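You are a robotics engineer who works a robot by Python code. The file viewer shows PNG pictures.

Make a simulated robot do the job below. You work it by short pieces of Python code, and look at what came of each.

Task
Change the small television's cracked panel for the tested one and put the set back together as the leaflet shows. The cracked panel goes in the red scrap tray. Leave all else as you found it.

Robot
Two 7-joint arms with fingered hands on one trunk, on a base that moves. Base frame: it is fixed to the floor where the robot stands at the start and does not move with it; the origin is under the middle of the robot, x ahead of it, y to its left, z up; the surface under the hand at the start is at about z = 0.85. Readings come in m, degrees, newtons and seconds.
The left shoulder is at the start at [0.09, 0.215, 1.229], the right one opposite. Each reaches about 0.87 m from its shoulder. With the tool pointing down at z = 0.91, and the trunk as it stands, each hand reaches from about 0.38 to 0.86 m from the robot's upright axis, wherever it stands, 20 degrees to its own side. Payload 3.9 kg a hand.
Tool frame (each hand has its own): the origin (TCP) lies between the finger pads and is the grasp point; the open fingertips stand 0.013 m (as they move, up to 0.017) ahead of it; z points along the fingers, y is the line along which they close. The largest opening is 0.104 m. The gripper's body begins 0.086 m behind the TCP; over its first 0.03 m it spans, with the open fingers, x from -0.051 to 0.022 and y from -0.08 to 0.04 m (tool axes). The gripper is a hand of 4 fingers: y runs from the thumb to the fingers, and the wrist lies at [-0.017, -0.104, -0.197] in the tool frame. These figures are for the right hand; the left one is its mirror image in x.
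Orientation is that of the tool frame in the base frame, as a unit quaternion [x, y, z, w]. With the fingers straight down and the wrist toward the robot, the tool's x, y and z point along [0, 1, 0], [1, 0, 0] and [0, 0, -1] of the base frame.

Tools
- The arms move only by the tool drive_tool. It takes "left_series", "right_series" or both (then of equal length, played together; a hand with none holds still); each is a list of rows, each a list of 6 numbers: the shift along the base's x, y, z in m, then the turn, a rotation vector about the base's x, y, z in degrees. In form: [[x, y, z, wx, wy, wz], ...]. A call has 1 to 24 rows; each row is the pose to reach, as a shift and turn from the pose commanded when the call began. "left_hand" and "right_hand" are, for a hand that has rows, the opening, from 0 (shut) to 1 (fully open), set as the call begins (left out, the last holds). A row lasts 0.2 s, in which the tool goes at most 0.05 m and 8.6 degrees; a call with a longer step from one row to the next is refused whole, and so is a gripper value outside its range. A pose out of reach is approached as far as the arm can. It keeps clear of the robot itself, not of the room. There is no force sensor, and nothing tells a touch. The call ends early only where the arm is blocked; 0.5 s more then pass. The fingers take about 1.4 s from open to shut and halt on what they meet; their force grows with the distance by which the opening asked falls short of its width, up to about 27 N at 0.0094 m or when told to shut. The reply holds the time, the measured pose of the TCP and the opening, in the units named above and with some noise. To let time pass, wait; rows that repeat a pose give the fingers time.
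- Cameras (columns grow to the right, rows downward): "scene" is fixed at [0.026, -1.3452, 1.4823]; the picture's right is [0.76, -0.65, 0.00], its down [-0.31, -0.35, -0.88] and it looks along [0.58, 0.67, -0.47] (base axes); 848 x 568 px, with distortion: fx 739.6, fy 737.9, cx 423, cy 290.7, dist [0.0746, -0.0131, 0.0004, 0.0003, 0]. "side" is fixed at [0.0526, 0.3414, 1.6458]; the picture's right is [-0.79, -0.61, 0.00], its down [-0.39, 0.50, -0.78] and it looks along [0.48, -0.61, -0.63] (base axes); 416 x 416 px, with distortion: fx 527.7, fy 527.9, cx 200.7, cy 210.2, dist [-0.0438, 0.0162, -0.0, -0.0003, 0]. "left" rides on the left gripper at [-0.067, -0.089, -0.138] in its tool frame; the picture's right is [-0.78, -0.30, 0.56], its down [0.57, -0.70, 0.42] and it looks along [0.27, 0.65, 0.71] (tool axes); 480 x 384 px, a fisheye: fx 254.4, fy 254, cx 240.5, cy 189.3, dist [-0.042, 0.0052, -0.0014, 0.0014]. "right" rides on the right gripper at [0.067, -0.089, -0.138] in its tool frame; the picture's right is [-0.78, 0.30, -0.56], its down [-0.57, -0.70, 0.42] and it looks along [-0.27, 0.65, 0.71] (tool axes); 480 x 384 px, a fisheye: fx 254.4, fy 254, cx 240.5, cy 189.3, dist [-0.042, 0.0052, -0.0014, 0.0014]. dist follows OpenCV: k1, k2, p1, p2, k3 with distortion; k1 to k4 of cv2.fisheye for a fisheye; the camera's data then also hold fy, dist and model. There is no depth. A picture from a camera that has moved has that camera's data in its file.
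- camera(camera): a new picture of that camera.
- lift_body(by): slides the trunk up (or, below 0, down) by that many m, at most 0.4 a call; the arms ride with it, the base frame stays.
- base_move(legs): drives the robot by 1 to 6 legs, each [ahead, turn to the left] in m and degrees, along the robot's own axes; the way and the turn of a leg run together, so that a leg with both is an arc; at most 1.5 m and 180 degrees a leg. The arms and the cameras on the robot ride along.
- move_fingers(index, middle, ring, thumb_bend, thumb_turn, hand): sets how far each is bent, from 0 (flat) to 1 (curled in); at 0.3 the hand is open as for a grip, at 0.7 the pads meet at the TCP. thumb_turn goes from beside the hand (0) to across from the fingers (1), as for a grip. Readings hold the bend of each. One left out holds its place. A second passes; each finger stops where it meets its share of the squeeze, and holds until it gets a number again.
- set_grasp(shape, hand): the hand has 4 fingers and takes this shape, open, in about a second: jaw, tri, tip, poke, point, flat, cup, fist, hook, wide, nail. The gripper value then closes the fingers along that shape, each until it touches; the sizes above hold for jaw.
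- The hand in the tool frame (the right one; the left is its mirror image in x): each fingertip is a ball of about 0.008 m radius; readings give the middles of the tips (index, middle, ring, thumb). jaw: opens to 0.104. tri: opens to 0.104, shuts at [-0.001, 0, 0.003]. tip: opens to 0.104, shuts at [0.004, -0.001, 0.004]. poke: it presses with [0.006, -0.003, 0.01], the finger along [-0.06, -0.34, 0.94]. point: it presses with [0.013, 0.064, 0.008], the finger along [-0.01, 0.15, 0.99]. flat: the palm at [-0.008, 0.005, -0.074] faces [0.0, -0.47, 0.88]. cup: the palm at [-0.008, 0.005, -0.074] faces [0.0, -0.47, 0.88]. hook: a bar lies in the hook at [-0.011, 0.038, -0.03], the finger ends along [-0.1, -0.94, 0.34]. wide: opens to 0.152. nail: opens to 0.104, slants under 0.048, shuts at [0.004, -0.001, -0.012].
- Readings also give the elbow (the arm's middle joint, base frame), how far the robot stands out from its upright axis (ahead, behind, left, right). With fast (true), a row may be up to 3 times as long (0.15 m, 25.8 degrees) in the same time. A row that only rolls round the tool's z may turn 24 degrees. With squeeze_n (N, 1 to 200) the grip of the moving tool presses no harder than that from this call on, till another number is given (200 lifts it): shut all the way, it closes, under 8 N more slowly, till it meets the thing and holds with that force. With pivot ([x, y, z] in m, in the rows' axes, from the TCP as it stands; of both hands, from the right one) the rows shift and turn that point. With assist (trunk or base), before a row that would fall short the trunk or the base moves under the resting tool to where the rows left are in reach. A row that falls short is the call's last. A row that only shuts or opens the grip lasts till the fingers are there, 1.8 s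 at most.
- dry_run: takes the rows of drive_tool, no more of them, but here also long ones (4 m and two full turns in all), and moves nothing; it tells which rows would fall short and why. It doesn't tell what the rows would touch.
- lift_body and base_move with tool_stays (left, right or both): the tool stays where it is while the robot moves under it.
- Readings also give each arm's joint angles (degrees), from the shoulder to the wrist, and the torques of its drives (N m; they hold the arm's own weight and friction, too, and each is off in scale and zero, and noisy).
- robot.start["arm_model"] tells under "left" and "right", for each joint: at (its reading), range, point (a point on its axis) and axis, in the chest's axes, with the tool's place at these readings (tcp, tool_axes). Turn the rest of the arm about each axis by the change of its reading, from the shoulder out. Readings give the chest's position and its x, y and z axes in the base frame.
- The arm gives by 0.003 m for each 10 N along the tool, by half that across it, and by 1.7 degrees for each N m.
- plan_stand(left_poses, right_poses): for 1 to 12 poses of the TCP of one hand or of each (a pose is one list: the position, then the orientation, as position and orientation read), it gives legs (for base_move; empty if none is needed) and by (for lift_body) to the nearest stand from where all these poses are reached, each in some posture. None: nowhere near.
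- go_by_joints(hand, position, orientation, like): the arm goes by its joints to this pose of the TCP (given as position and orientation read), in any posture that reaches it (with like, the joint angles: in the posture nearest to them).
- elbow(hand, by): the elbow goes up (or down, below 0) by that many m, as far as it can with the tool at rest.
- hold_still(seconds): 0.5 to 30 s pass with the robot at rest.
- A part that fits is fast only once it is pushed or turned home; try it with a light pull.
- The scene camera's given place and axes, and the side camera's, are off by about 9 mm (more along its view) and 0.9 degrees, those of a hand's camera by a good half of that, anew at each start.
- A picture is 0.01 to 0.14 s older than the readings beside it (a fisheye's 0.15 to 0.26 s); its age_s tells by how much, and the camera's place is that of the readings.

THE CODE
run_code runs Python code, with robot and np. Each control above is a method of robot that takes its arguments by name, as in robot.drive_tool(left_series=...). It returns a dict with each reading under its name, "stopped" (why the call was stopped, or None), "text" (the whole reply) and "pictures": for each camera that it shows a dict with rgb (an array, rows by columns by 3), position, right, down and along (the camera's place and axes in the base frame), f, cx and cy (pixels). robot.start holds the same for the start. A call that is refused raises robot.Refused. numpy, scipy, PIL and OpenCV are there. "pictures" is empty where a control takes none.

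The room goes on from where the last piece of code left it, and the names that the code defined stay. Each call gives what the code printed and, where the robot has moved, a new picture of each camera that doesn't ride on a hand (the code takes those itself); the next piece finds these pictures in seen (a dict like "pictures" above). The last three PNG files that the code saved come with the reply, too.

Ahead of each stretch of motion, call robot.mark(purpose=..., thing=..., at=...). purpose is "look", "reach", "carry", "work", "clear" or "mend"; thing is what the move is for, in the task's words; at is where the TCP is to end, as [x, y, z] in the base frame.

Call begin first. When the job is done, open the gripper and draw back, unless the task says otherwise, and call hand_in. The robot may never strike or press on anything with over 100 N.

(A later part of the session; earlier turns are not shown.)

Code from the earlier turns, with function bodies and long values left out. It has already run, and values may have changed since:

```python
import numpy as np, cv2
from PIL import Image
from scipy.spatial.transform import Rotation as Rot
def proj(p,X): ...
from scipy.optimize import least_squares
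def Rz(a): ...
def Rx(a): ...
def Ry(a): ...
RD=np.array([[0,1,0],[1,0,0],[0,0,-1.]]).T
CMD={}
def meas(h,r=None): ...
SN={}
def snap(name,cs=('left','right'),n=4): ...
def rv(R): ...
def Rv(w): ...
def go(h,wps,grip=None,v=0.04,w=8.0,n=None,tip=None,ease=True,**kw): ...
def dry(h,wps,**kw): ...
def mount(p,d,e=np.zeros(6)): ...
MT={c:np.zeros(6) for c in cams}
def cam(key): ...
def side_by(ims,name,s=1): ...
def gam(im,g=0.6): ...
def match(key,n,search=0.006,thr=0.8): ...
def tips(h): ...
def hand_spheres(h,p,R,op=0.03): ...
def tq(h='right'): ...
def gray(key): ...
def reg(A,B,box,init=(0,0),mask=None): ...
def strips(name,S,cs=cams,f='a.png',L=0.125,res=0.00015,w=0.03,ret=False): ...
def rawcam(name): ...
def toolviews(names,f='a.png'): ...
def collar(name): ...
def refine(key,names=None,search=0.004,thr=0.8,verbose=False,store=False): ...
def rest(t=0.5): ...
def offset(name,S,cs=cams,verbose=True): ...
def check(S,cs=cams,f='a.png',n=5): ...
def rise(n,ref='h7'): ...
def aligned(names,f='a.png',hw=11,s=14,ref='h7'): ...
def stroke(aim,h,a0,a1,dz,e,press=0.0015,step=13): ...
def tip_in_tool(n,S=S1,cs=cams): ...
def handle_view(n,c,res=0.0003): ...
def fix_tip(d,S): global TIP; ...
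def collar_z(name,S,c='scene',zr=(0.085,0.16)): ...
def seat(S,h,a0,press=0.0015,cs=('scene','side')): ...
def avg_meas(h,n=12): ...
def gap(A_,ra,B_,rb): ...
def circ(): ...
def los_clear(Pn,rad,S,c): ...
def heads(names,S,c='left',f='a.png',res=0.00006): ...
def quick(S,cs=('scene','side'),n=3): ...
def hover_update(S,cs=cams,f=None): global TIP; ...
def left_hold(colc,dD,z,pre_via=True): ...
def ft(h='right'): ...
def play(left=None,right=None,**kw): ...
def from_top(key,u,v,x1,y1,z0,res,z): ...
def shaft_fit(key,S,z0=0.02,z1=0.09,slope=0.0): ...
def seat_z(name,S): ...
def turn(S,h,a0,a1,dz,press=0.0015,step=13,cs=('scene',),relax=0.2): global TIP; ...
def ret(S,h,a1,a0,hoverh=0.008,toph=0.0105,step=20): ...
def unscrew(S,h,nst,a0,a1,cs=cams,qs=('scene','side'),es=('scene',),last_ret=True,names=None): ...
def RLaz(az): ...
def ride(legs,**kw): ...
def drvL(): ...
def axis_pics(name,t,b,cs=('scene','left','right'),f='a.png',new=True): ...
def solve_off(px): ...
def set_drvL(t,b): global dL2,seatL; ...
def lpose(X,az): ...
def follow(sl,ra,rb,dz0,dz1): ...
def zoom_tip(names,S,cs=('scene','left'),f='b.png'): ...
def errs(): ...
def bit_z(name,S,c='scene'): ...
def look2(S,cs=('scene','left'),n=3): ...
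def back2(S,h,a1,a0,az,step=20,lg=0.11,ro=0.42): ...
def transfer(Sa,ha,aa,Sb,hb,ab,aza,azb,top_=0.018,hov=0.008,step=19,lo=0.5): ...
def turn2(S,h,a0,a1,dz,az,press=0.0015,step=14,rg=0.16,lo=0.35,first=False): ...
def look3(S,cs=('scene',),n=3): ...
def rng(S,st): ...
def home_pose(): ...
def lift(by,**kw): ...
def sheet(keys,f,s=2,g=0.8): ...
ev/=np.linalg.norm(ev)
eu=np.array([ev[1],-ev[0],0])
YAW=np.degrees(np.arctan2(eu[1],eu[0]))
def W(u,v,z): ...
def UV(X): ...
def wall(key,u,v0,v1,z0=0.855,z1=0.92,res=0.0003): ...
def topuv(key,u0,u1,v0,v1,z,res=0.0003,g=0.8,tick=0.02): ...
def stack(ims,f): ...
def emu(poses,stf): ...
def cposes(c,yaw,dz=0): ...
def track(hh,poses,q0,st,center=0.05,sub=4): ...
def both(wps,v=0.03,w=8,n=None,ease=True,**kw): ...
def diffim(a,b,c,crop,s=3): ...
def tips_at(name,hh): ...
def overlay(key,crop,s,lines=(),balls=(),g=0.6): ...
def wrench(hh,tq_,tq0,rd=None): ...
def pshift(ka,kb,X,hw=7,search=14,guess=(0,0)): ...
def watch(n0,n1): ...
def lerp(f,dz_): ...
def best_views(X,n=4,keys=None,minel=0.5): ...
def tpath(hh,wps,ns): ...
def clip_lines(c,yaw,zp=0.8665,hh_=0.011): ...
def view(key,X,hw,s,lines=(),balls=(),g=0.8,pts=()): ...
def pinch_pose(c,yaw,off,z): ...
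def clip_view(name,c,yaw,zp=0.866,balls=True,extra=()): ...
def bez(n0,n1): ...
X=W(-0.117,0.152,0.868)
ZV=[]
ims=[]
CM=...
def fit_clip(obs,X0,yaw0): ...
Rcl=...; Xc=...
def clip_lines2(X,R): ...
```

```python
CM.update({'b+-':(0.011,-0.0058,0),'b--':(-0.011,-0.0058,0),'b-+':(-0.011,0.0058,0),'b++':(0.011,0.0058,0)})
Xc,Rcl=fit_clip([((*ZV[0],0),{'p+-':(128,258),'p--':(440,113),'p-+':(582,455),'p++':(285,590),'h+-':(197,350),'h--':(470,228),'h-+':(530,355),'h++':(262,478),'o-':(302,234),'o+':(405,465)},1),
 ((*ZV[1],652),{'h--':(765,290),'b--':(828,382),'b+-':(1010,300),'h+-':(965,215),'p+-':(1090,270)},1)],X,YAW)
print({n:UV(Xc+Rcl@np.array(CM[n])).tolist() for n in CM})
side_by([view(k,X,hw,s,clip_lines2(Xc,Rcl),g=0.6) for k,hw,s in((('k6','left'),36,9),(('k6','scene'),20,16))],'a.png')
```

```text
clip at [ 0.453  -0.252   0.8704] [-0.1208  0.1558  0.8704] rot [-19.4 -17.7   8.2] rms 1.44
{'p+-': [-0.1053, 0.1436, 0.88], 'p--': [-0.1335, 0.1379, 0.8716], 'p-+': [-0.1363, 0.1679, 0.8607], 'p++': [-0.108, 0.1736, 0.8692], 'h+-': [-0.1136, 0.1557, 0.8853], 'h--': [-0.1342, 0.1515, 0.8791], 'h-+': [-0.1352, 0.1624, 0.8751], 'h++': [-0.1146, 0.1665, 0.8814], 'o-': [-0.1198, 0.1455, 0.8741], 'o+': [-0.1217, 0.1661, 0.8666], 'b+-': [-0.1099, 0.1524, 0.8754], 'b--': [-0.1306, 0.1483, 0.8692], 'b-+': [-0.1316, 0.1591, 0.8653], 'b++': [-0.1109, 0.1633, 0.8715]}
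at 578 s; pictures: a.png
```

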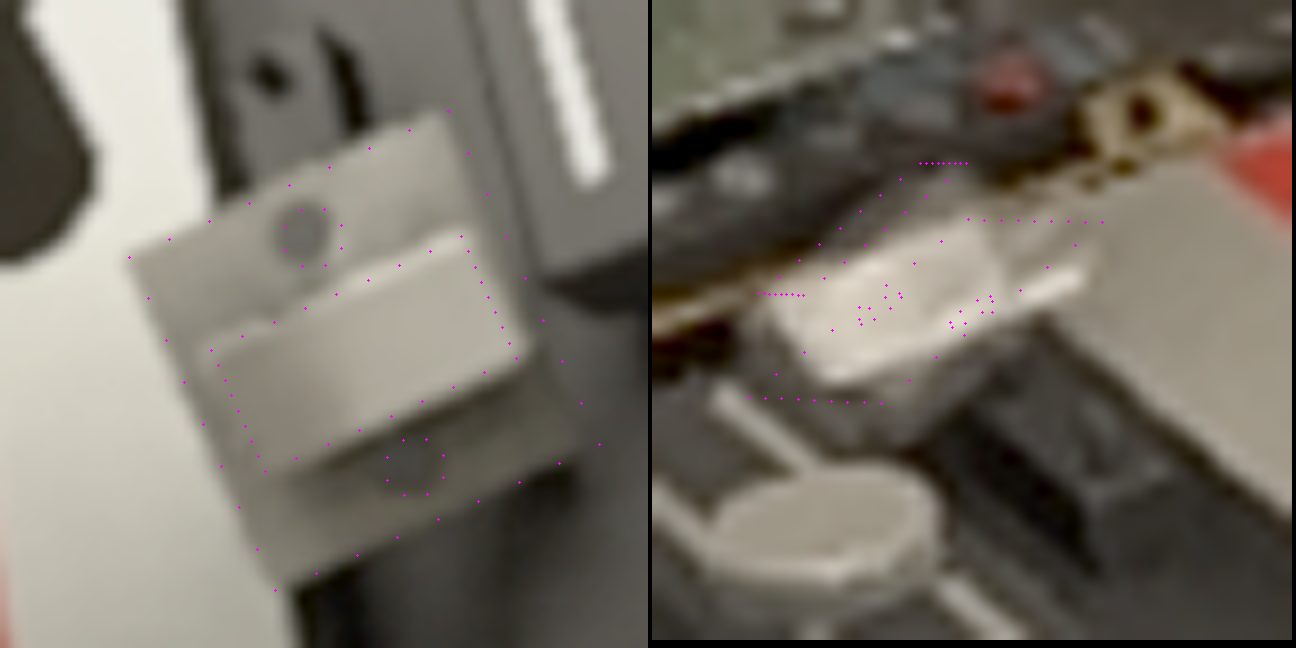

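```python
APIN=19; PIN=np.array([-0.0040,0.0002,0.004])
def pinch2(X,R,off=0.0,hz=0.0085,back=0.0,apin=None):
    Rt=R@Rz(-90+(APIN if apin is None else apin))@RD; return X+R@np.array([off,0,hz+back])-Rt@PIN,Rt
Xc=Xc+[0.0007,-0.0006,-0.0015]
robot.mark(purpose='mend',thing='panel clip (near left), slipped from the pinch',at=[float(v) for v in pinch2(Xc,Rcl)[0]])
w=[pinch2(Xc,Rcl,back=0.026),pinch2(Xc,Rcl,back=0.016)]
r_=dry('left',w+[pinch2(Xc,Rcl)])
r=go('left',w,grip=0.2,v=0.015,w=7,squeeze_n=11); rest(); ft('left')
snap('k7',('scene','left'),5); refine(('k7','left'),search=0.008,verbose=True)
ZW=[]; ims=[]
for k,hw,s in((('k7','left'),40,9),(('k7','scene'),20,16)):
    ims.append(view(k,Xc+[0,0,0.004],hw,s,clip_lines2(Xc,Rcl),g=0.6)); u=np.round(proj(cam(k),Xc+[0,0,0.004])[0]).astype(int); ZW.append((k,u-hw,s))
side_by(ims,'a.png')
```

```text
every row is in reach
left fingertips at the last pose, as now bent (base frame): [[0.445, -0.243, 0.877], [0.446, -0.224, 0.924], [0.459, -0.209, 0.932], [0.458, -0.248, 0.884]]
left [ 0.4475 -0.2414  0.8939] w 0.018 q [-46.3, 46.6, -26.4, 133.6, -2.4, -8.2, 6.1]  err mm [-0.5  0.5 -1.1] deg [-0.14 -0.35 -0.17]
t 579.6 stand [  0.0789  -0.2593 -24.6891   1.3016]
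[[-7.6, 17.3, 5.1], [10.7, -2.7, -45.6], [30.8, -7.2, -54.3], [0.9, -19.5, 3.1]] [0.62, 0.93, 0.95, 0.64, 1.0] 0.018
('k7', 'left') few 1
at 580 s; pictures: scene, side, a.png
```

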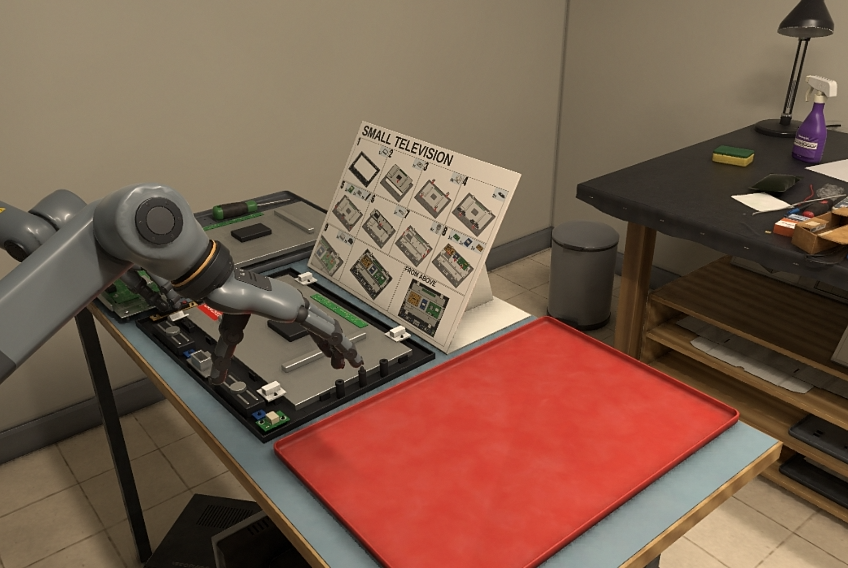

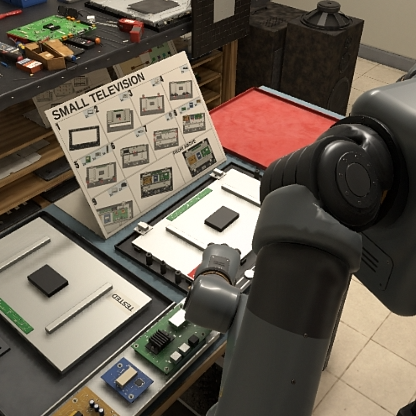

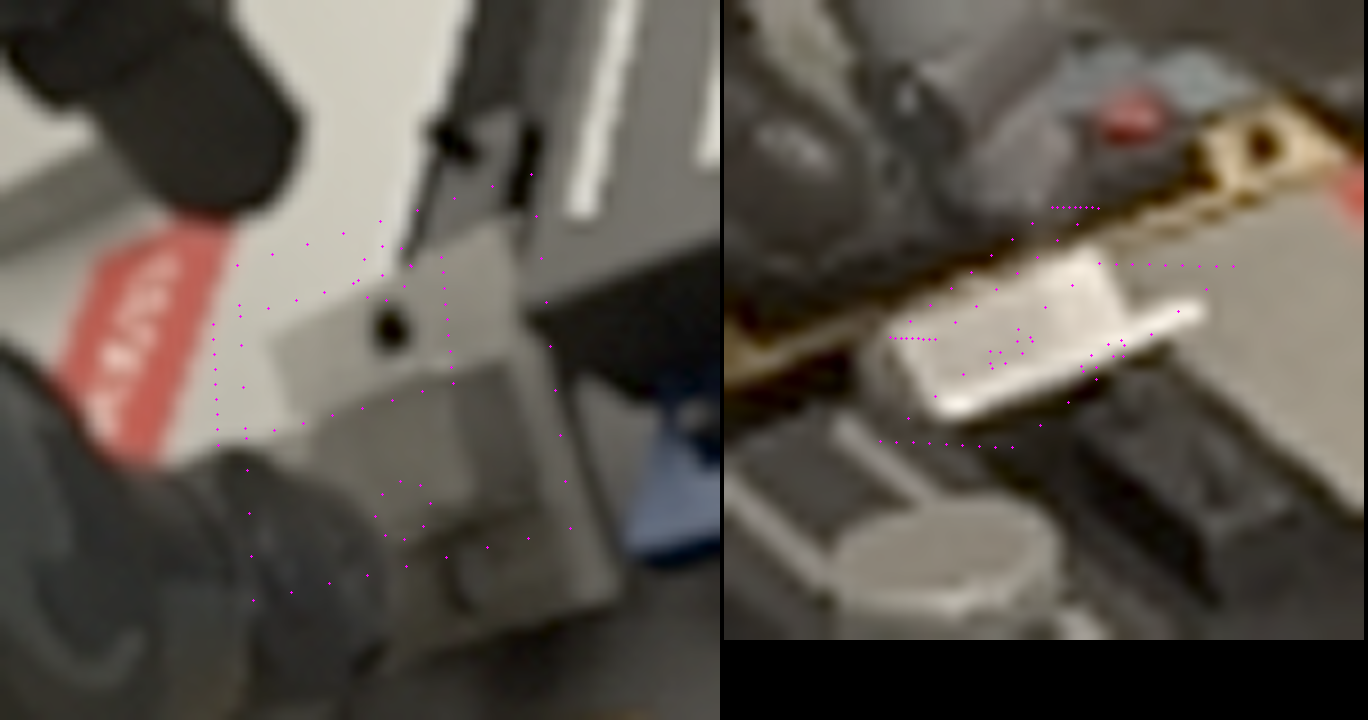

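```python
k=('k7','left'); Xv=W(-0.122,0.158,0.862); im=view(k,Xv,38,12,g=0.5); ZW=[(k,np.round(proj(cam(k),Xv)[0]).astype(int)-38,12)]
im=np.clip((im.astype(float)-70)*2.0,0,255).astype(np.uint8); Image.fromarray(im).save('a.png')
print(match(k,'dskL',0.008,0.5), [(n,match(k,n,0.008,0.5)) for n in('tab0','tab1','tab2','tab3','br0','br1','cracked','dskR')])
sheet([k],'b.png',s=2.5)
```

```text
(array([296.9173613 , 173.06971822]), np.float32(0.7257116)) [('tab0', (array([302.78843063, 245.84869227]), np.float32(0.6838881))), ('tab1', (array([314.07332177, 142.69283609]), np.float32(0.60162556))), ('tab2', (array([320.84027157,  96.71259675]), np.float32(0.52346665))), ('tab3', None), ('br0', (array([309.31051412, 131.13616428]), np.float32(0.82868445))), ('br1', None), ('cracked', None), ('dskR', None)]
at 580 s; pictures: a.png, b.png
```

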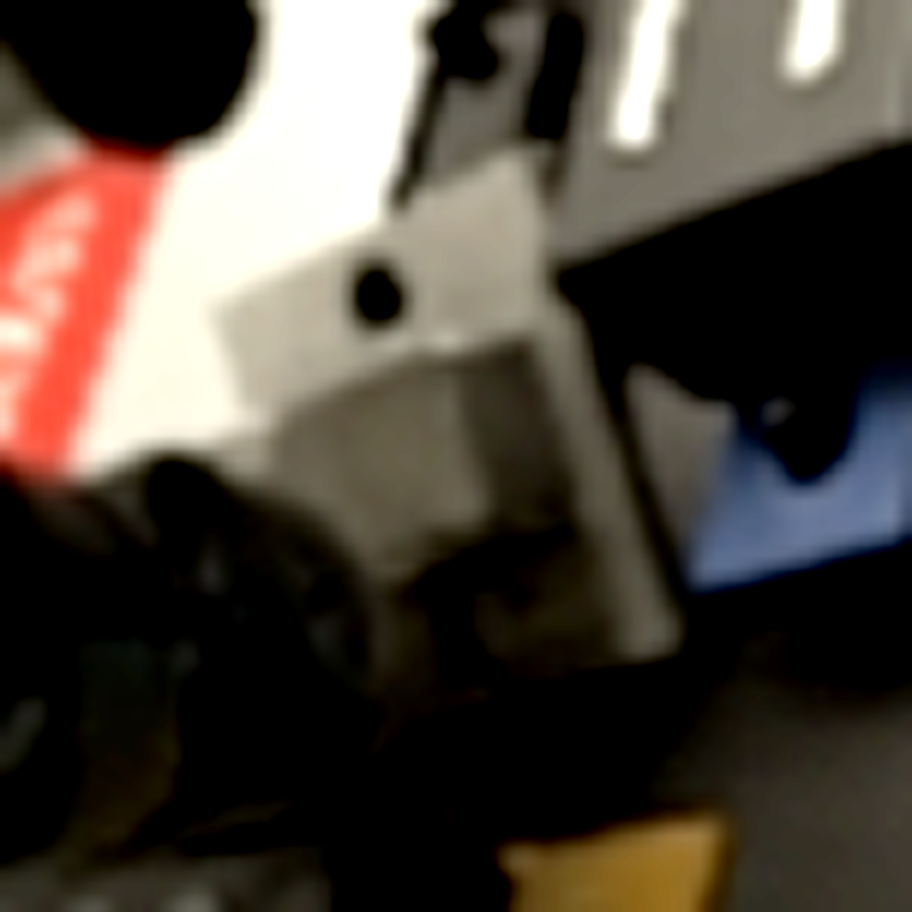

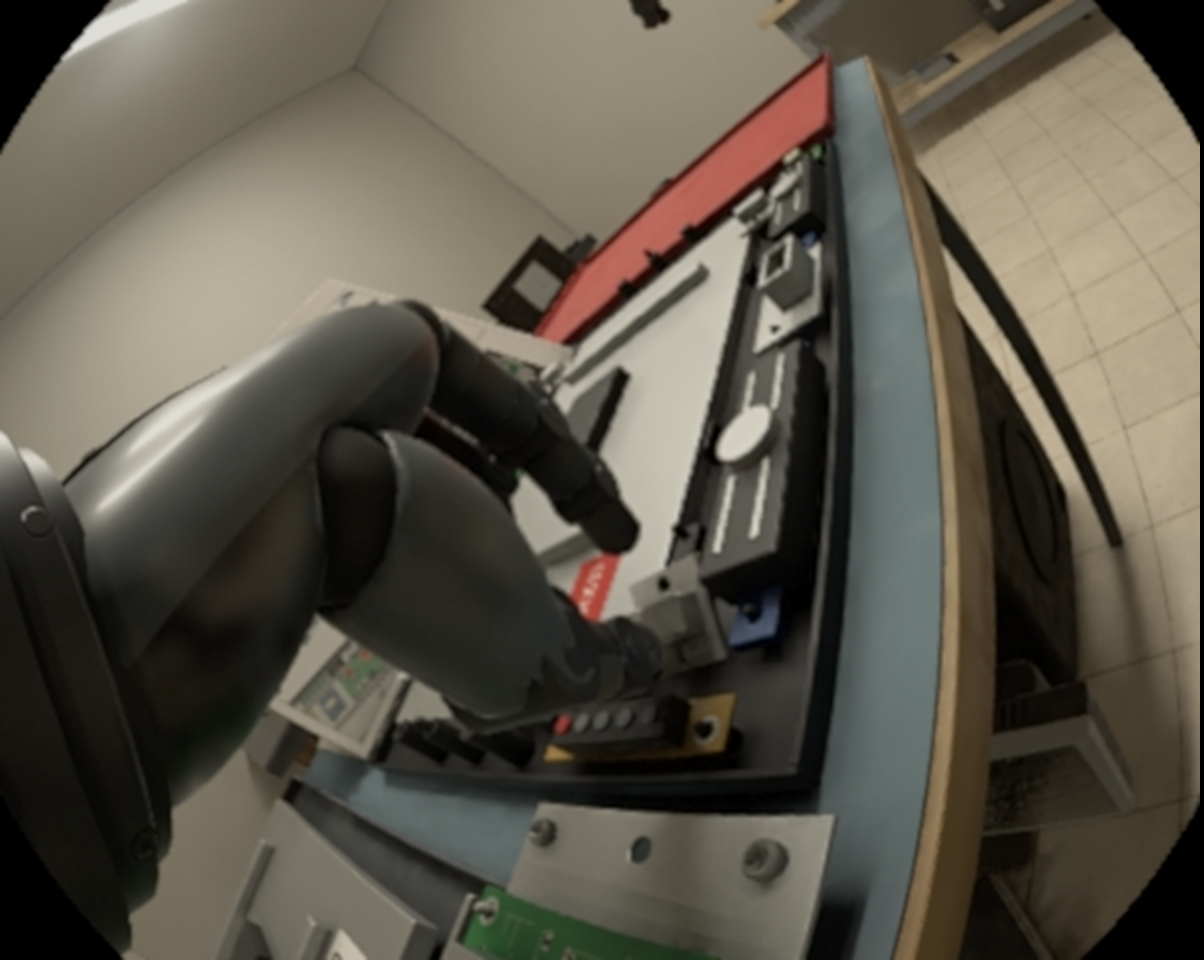

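```python
def zp(Zs,X_): k,o,s=Zs[:3]; return np.round((proj(cam(k),np.array(X_))[0]-o+0.5)*s-0.5)
for Zs in(ZV[0],ZW[0],ZV[1]): print([zp(Zs,W(-0.1162,0.124,z)) for z in(0.864,0.870)])
o6={'p+-':(128,258),'p--':(440,113),'p-+':(582,455),'p++':(285,590),'h+-':(197,350),'h--':(470,228),'h-+':(530,355),'h++':(262,478),'o-':(302,234),'o+':(405,465)}
o7={'p+-':(212,312),'p--':(530,147),'p-+':(682,648),'o-':(378,295),'h--':(455,362),'h-+':(495,530),'b--':(530,342),'b-+':(578,520),'h+-':(268,425)}
Xc,Rcl=fit_clip([((*ZV[0],0),o6,1),((*ZW[0],0),o7,1)],X,YAW)
print({n:UV(Xc+Rcl@np.array(CM[n])).tolist() for n in CM})
side_by([view(k,X_,hw,s,clip_lines2(Xc,Rcl),g=0.6) for k,X_,hw,s in((('k6','left'),X,36,8),(('k7','left'),Xv,38,8),(('k7','scene'),X,20,14))],'a.png')
```

```text
[array([278.,  64.]), array([250.,  45.])]
[array([495.,  56.]), array([437.,  10.])]
[array([460., 459.]), array([450., 409.])]
clip at [ 0.4582 -0.2537  0.8595] [-0.1155  0.1542  0.8595] rot [-34.8  -9.4   4.8] rms 3.14
{'p+-': [-0.1004, 0.143, 0.8708], 'p--': [-0.1298, 0.1391, 0.8664], 'p-+': [-0.1306, 0.1654, 0.8482], 'p++': [-0.1012, 0.1693, 0.8526], 'h+-': [-0.1067, 0.157, 0.8733], 'h--': [-0.1283, 0.1541, 0.8701], 'h-+': [-0.1286, 0.1636, 0.8635], 'h++': [-0.107, 0.1665, 0.8667], 'o-': [-0.1152, 0.1452, 0.8658], 'o+': [-0.1158, 0.1632, 0.8532], 'b+-': [-0.1046, 0.1509, 0.8644], 'b--': [-0.1262, 0.148, 0.8612], 'b-+': [-0.1264, 0.1575, 0.8546], 'b++': [-0.1049, 0.1604, 0.8578]}
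at 580 s; pictures: a.png
```

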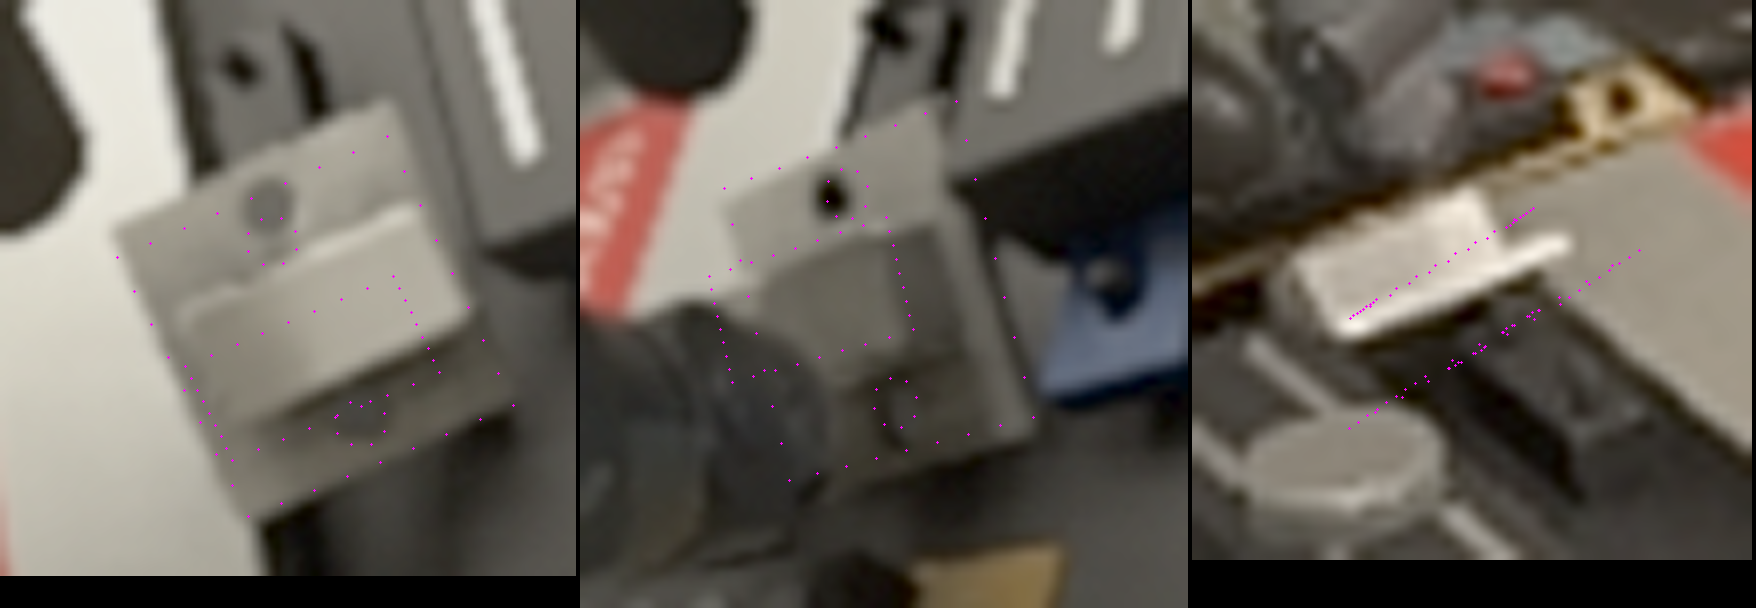

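```python
Zs=(('k7','scene'),np.round(proj(cam(('k7','scene')),X)[0]).astype(int)-20,14)
Xc,Rcl=fit_clip([((*ZW[0],0),o7,1),((*Zs,1192),{'h--':(1292,262),'h+-':(1478,190),'p--':(1338,322),'p+-':(1568,238)},1)],X,YAW)
print({n:UV(Xc+Rcl@np.array(CM[n])).tolist() for n in CM})
snap('k8',('scene','left','side'),5)
side_by([view(k,X_,hw,s,clip_lines2(Xc,Rcl),g=0.6) for k,X_,hw,s in((('k8','left'),Xv,38,8),(('k8','scene'),X,20,14),(('k8','side'),X,20,14))],'a.png')
print([UV(t).tolist() for t in tips('left')[[0,3]]], [np.round(Rcl.T@(t-Xc)*1e3,1) for t in tips('left')[[0,3]]])
```

```text
clip at [ 0.4525 -0.2484  0.8634] [-0.1214  0.1593  0.8634] rot [-39.1  -3.    3.2] rms 1.71
{'p+-': [-0.106, 0.1481, 0.8742], 'p--': [-0.1358, 0.1458, 0.8728], 'p-+': [-0.1368, 0.1706, 0.8526], 'p++': [-0.1069, 0.1729, 0.8541], 'h+-': [-0.1112, 0.1626, 0.8761], 'h--': [-0.1331, 0.1609, 0.8751], 'h-+': [-0.1334, 0.1699, 0.8678], 'h++': [-0.1115, 0.1716, 0.8688], 'o-': [-0.121, 0.1508, 0.8704], 'o+': [-0.1217, 0.1679, 0.8565], 'b+-': [-0.1102, 0.1557, 0.8676], 'b--': [-0.1322, 0.154, 0.8666], 'b-+': [-0.1325, 0.163, 0.8593], 'b++': [-0.1106, 0.1647, 0.8603]}
[[-0.124, 0.1468, 0.8974], [-0.1314, 0.1818, 0.8852]] [array([ -2. , -31.1,  18.7]), array([-7.3,  4. , 31.8])]
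at 580 s; pictures: a.png
```

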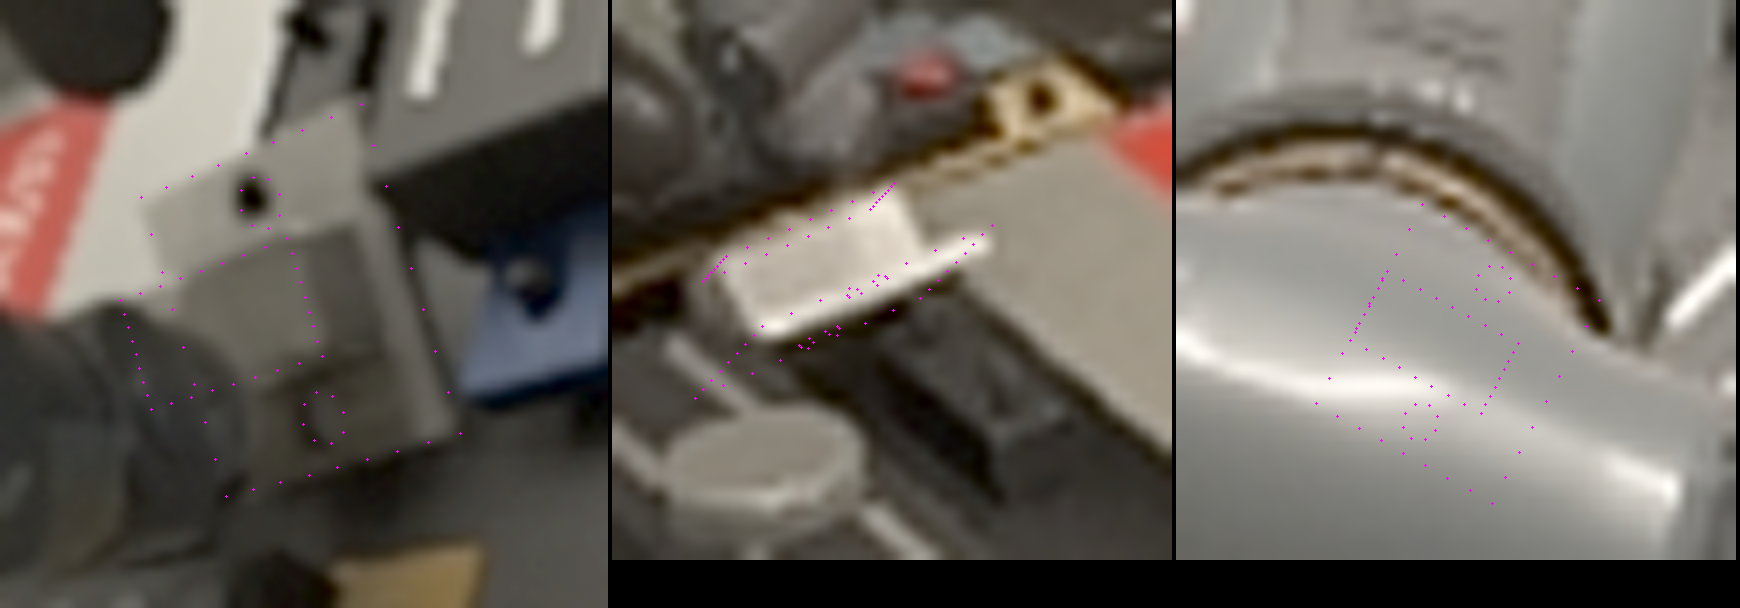

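```python
PIN2=np.array([-0.0042,0.0,0.004])
def endpose(Xm,yaw,tilt=-5):
    R=Rz(yaw)@Ry(tilt)@Rz(13.3)@RD; return np.array(Xm)-R@PIN2,R
Xm=W(-0.1218,0.1618,0.8712); YC=YAW+3
p0,R0_=CMD['left']
w=[(p0+[0,0,0.02],Rv(0.12*rv(endpose(Xm,YC)[1]@R0_.T))@R0_),endpose(Xm+[0,0,0.035],YC),endpose(Xm+[0,0,0.02],YC)]
r_=dry('left',w+[endpose(Xm,YC),endpose(Xm+[0,0,0.06],YC),endpose([0.567,0.133,0.93],YAW,0),endpose([0.567,0.133,0.866],YAW,0)])
if r_['text'].startswith('every'):
    r=go('left',w,grip=0.31,v=0.02,w=8); rest(); ft('left')
    snap('k9',('scene','left','side'),5); refine(('k9','left'),search=0.008,verbose=True)
    ZW=[(k,np.round(proj(cam(k),Xc)[0]).astype(int)-hw,s) for k,hw,s in((('k9','left'),36,9),(('k9','scene'),20,14),(('k9','side'),16,18))]
    side_by([view(k,Xc,hw,s,clip_lines2(Xc,Rcl),g=0.6) for k,hw,s in((('k9','left'),36,9),(('k9','scene'),20,14),(('k9','side'),16,18))],'a.png')
```

```text
every row is in reach
left fingertips at the last pose, as now bent (base frame): [[0.584, 0.133, 0.864], [0.56, 0.148, 0.915], [0.553, 0.166, 0.923], [0.547, 0.134, 0.866]]
left [ 0.4497 -0.2403  0.8942] w 0.0276 q [-34.4, 14.1, -43.0, 127.9, -50.5, -79.2, 75.5]  err mm [-1.1  1.6 -0.9] deg [-0.12 -0.07 -0.14]
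t 583.9 stand [  0.0783  -0.2598 -24.6891   1.2995]
[[-8.9, 23.0, 4.9], [10.7, -2.7, -45.6], [30.8, -7.2, -54.3], [0.4, -24.8, 3.2]] [0.58, 0.93, 0.95, 0.59, 1.0] 0.0276
('k9', 'left') 7 [ 1.5  1.  -0.8] [ 0.21  0.18 -0.02] med 0.24
at 584 s; pictures: scene, side, a.png
```

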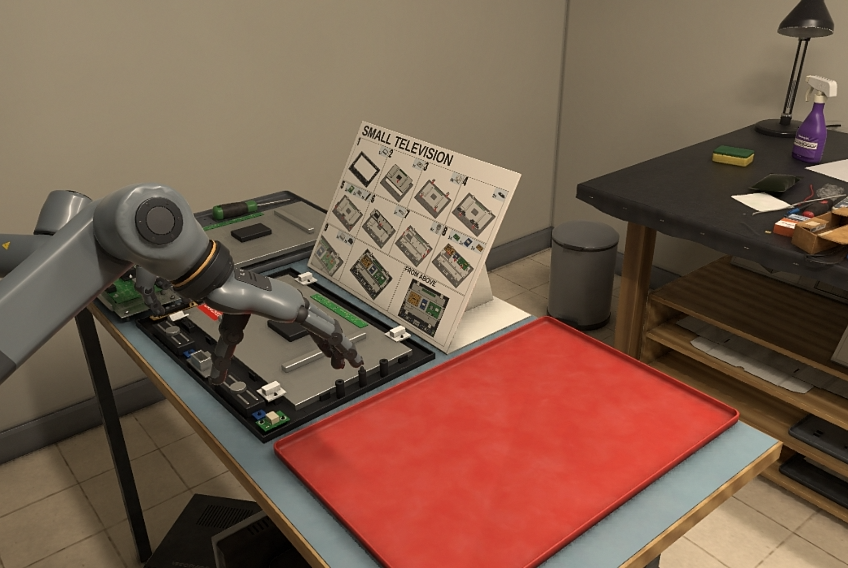

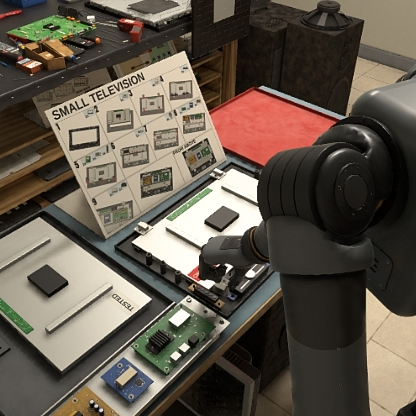

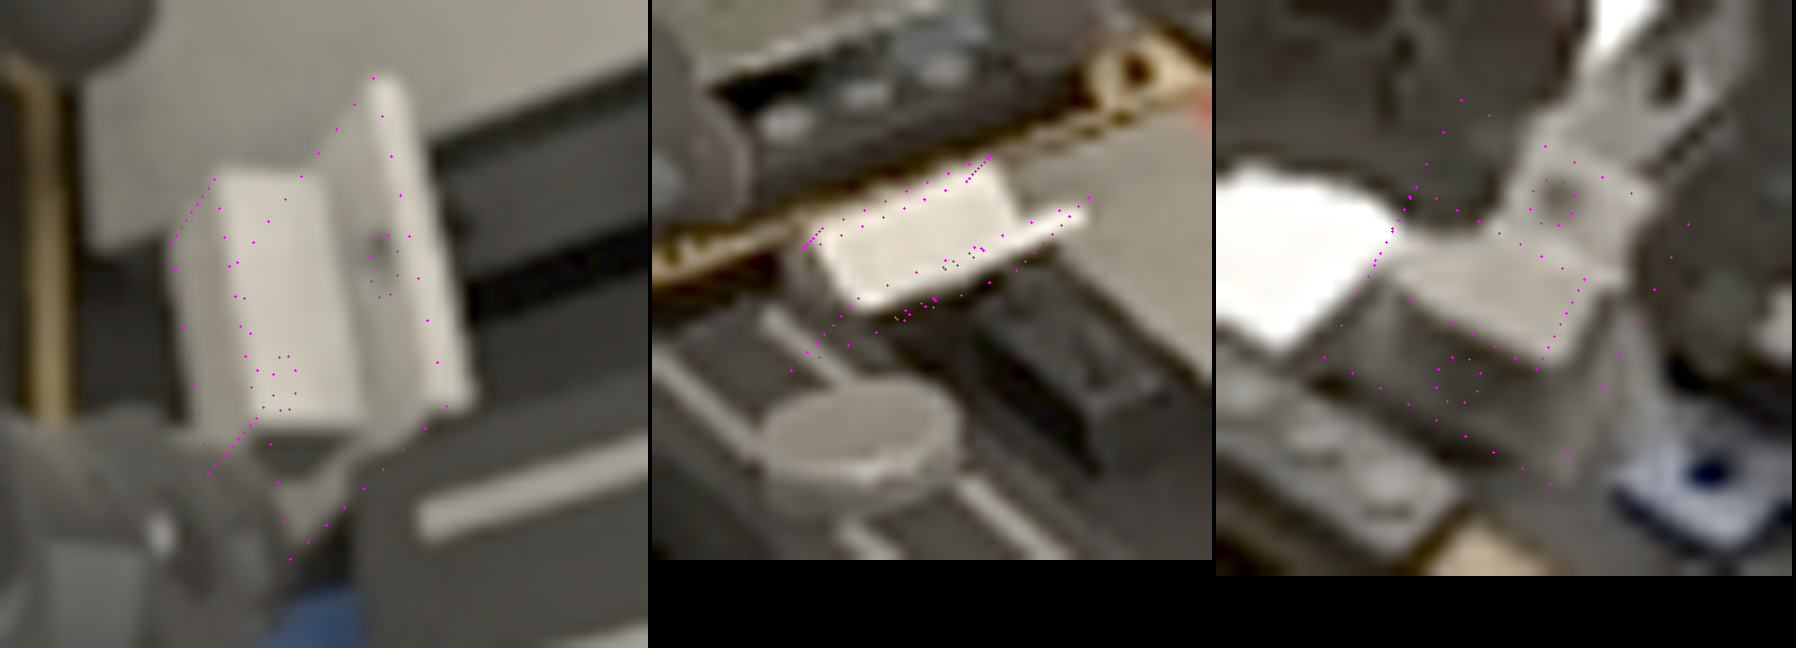

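```python
def true_pose(name,hh):
    k=(name,hh); pm,Rm=meas(hh,SN[k]['rd']); a_=mount(SN[k],MT[hh],np.zeros(6)); b_=cam(k)
    Fa=np.c_[a_['right'],a_['down'],a_['along']]; Fb=np.c_[b_['right'],b_['down'],b_['along']]; D_=Fb@np.linalg.inv(Fa)
    return b_['position']+D_@(pm-a_['position']),Rot.from_matrix(D_@Rm).as_matrix()
def hand_err(name,hh='left'): return true_pose(name,hh)[0]-SN[name,hh]['cmd'][0]
def true_tips(name,hh='left'): p_,R_=true_pose(name,hh); return np.array(SN[name,hh]['rd'][hh+'_fingertips'])@R_.T+p_
Xc,Rcl=fit_clip([((*ZW[0],0),{'p+-':(372,75),'p--':(440,410),'h+-':(218,172),'h--':(252,428),'h++':(168,240),'b+-':(322,178),'b--':(368,425)},1),((*Zs,1192),{'h--':(1292,262),'h+-':(1478,190),'p--':(1338,322),'p+-':(1568,238)},0.7),((*ZW[2],1216),{'h++':(1388,275),'h-+':(1555,365),'o-':(1560,198)},0.5)],Xc,YAW)
print({n:UV(Xc+Rcl@np.array(CM[n])).tolist() for n in CM if n[0] in'hb'}); print(np.round(hand_err('k9')*1e3,1),[UV(t).tolist() for t in true_tips('k9')[[0,3]]])
```

```text
clip at [ 0.4524 -0.2483  0.8641] [-0.1215  0.1595  0.8641] rot [-38.7  -3.3   1.5] rms 0.51
{'h+-': [-0.1115, 0.1624, 0.877], 'h--': [-0.1334, 0.1613, 0.8756], 'h-+': [-0.1334, 0.1703, 0.8683], 'h++': [-0.1114, 0.1714, 0.8697], 'b+-': [-0.1106, 0.1555, 0.8684], 'b--': [-0.1325, 0.1544, 0.867], 'b-+': [-0.1325, 0.1635, 0.8598], 'b++': [-0.1106, 0.1646, 0.8611]}
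[ 0.1  3.  -1.8] [[-0.0985, 0.1666, 0.8905], [-0.1469, 0.1623, 0.888]]
at 584 s; pictures: none, as the robot has not moved
```

```python
Xm2=Xm+eu*0.0007-ev*0.0023+[0,0,0.02-0.0181]
r=go('left',[endpose(Xm2+[0,0,0.008],YC-4.5),endpose(Xm2,YC-4.5)],v=0.008,quiet=True); rest()
snap('k10',('scene','left'),4); refine(('k10','left'),search=0.008,verbose=True); tt=true_tips('k10')[[0,3]]; print([UV(t).tolist() for t in tt],[np.round(Rcl.T@(t-Xc)*1e3,1) for t in tt])
side_by([view(k,Xc,hw,s,clip_lines2(Xc,Rcl),tt,g=0.6) for k,hw,s in((('k10','left'),40,8),(('k10','scene'),20,14))],'a.png')
```

```text
('k10', 'left') 7 [ 1.8 -0.1  0.7] [ 0.08  0.09 -0.09] med 0.31
[[-0.0961, 0.1624, 0.8739], [-0.1449, 0.1617, 0.8722]] [array([26.1, -3.8,  7.4]), array([-22.7,  -3.4,   9.6])]
at 586 s; pictures: scene, side, a.png
```

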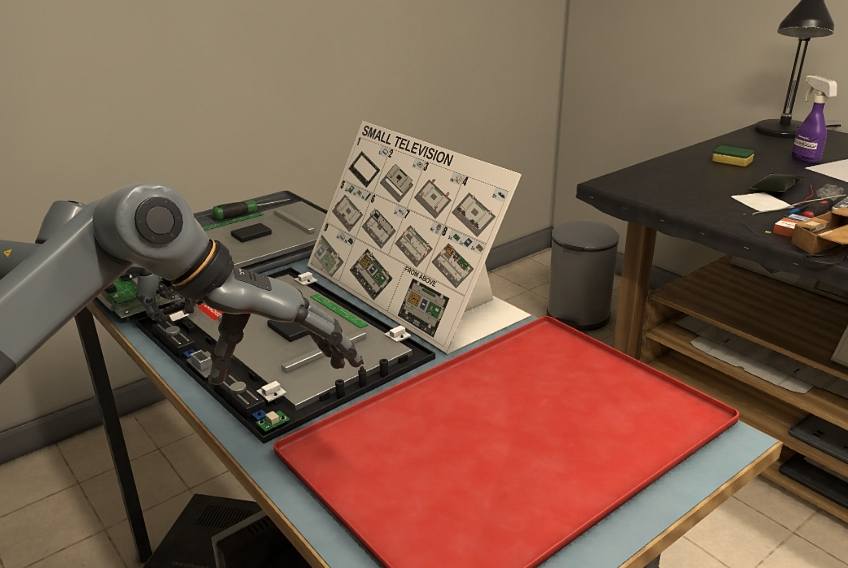

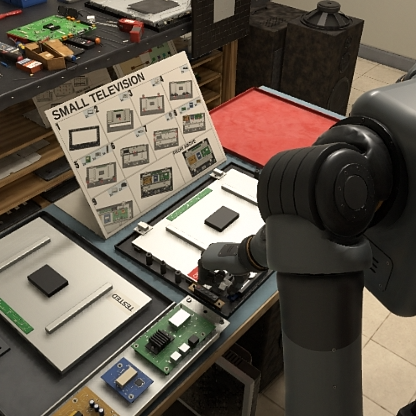

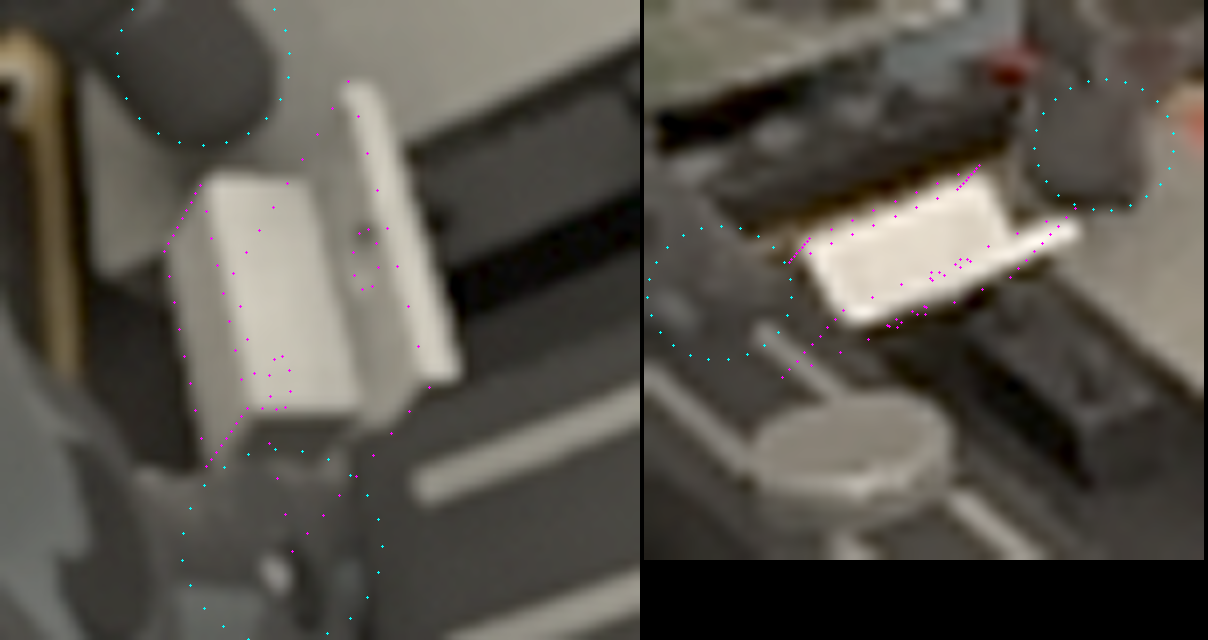

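```python
Xm3=Xm2-eu*0.0014+ev*0.0003+[0,0,-0.0018]; PE=endpose(Xm3,YC-4.5)
r=play(left=[PE],quiet=True); r=play(left=[PE],lh=0.1,squeeze_n=6,quiet=True); rest(); ft('left'); errs()
r=play(left=[(PE[0]+ev*0.001*i+[0,0,z],PE[1]) for i,z in enumerate((0.003,0.009,0.018))],quiet=True); rest(); ft('left')
snap('k11',('scene','left'),4); refine(('k11','left'),search=0.008,verbose=True); tt=true_tips('k11')[[0,3]]; Xn=Xc+ev*0.002+[0,0,0.018]
side_by([view(k,Xn,hw,s,clip_lines2(Xn,Rcl),tt,g=0.6) for k,hw,s in((('k11','left'),40,8),(('k11','scene'),20,14))],'a.png')
```

```text
[[-7.1, 17.9, 4.2], [10.9, -2.8, -55.2], [30.2, -7.5, -62.1], [1.4, -17.3, 2.9]] [0.62, 0.99, 1.0, 0.63, 1.0] 0.0192
left err [-0.2  1.3 -0.6] rot [ 0.1 -0.2  0.1] w 0.0192  right err [ 0.2  1.5 -0.3] rot [-0.  -0.1 -0.1] w 0.1141  
[[-7.8, 18.0, 4.9], [10.7, -3.2, -53.5], [29.0, -5.5, -61.1], [0.7, -18.3, 2.9]] [0.62, 0.98, 1.0, 0.63, 1.0] 0.019
('k11', 'left') 8 [ 1.7 -0.  -0.6] [ 0.07  0.19 -0.03] med 0.31
at 590 s; pictures: scene, side, a.png
```

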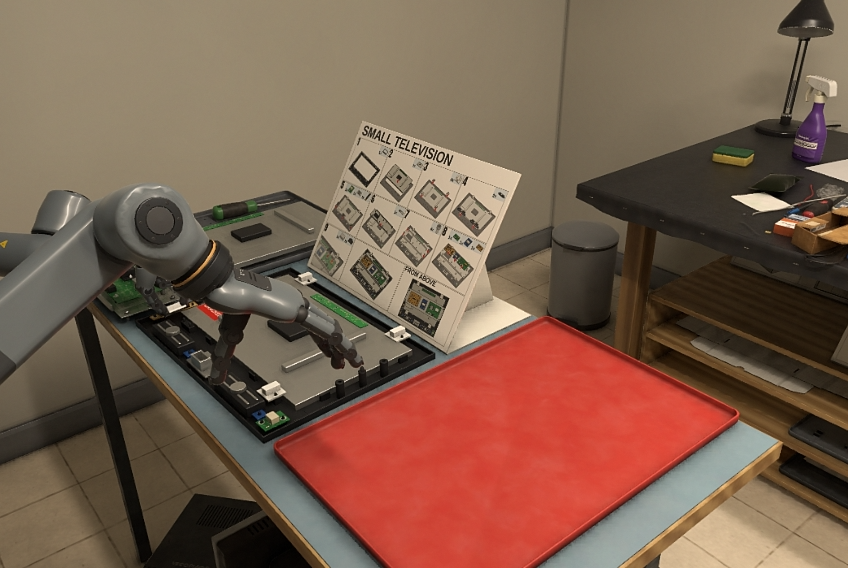

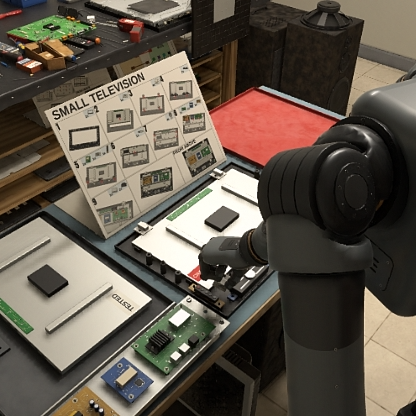

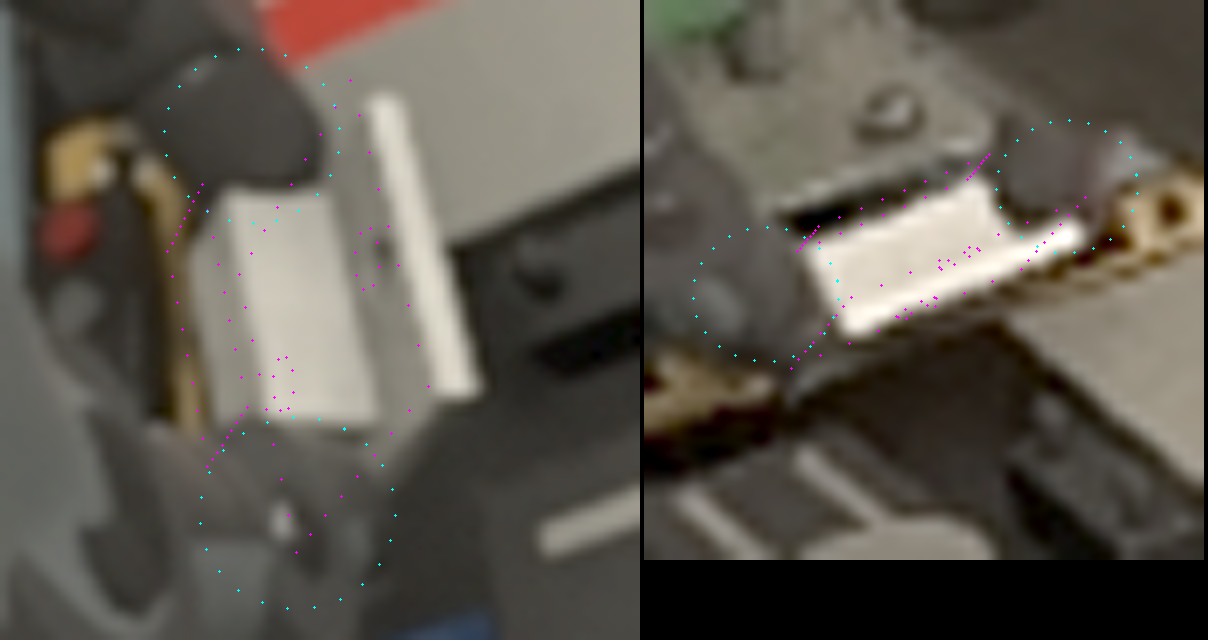

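```python
pt,Rt=true_pose('k11','left'); Xn2=Xn-eu*0.001-ev*0.0015-[0,0,0.001]; cl_p=Rt.T@(Xn2-pt); cl_R=Rt.T@Rcl
def carry_pose(X_,R_): R=R_@cl_R.T; return np.array(X_)-R@cl_p,R
SLOT={'LN':(0.602,0.131),'LF':(0.637,0.130),'RF':(0.567,0.133),'RN':(0.532,0.134)}
Rs=Rz(YAW)@Rx(-8); sx,sy=SLOT['LN']
w=[carry_pose(Xn2+[0.005,0.015,0.045],Rx(4)@Rcl),carry_pose([0.58,0.07,0.935],Rs),carry_pose([sx,sy,0.90],Rs),carry_pose([sx,sy,0.868],Rs)]
robot.mark(purpose='carry',thing='panel clip (near left), to the grey tray',at=[float(v) for v in carry_pose([sx,sy,0.858],Rs)[0]])
r_=dry('left',w+[carry_pose([sx,sy,0.857],Rs)])
print(np.round((lambda A_:A_[0][:,2]-A_[1])(hand_spheres('left',*carry_pose([sx,sy,0.858],Rs),0.022)),3))
if r_['text'].startswith('every'):
    r=go('left',w,v=0.033,w=8,tip=cl_p); rest(); ft('left')
    snap('k12',('scene','left'),4); refine(('k12','left'),search=0.008,verbose=True); print(np.round(hand_err('k12')*1e3,1)); pt,Rt=true_pose('k12','left')
    side_by([view(('k12','left'),pt+Rt@cl_p,60,6,clip_lines2(pt+Rt@cl_p,Rt@cl_R),g=0.6),cv2.resize(gam(cam(('k12','left'))['rgb'],0.6),None,fx=1.87,fy=1.87)],'a.png')
```

```text
every row is in reach
left fingertips at the last pose, as now bent (base frame): [[0.621, 0.13, 0.862], [0.596, 0.114, 0.919], [0.59, 0.126, 0.935], [0.584, 0.133, 0.865]]
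[0.855 0.865 0.856 0.882 0.893 0.905 0.916 0.882 0.906 0.917 0.935 0.93
 0.95  0.969 0.988 0.93  0.954]
left [0.6018 0.1324 0.8804] w 0.0199 q [-38.0, 36.0, 4.5, 113.4, -17.1, -57.6, 43.3]  err mm [-0.6  0.8  0.1] deg [-0.23 -0.03  0.  ]
t 593.7 stand [  0.0797  -0.2596 -24.6891   1.3022]
[[-8.1, 18.3, 4.6], [11.6, -4.0, -52.7], [29.7, -7.0, -61.6], [0.7, -18.3, 2.9]] [0.62, 0.98, 1.0, 0.62, 1.0] 0.0201
('k12', 'left') 5 [-0.1  0.7  0.8] [0.01 0.11 0.22] med 0.37
[-1.3  1.8  1.1]
at 594 s; pictures: scene, side, a.png
```

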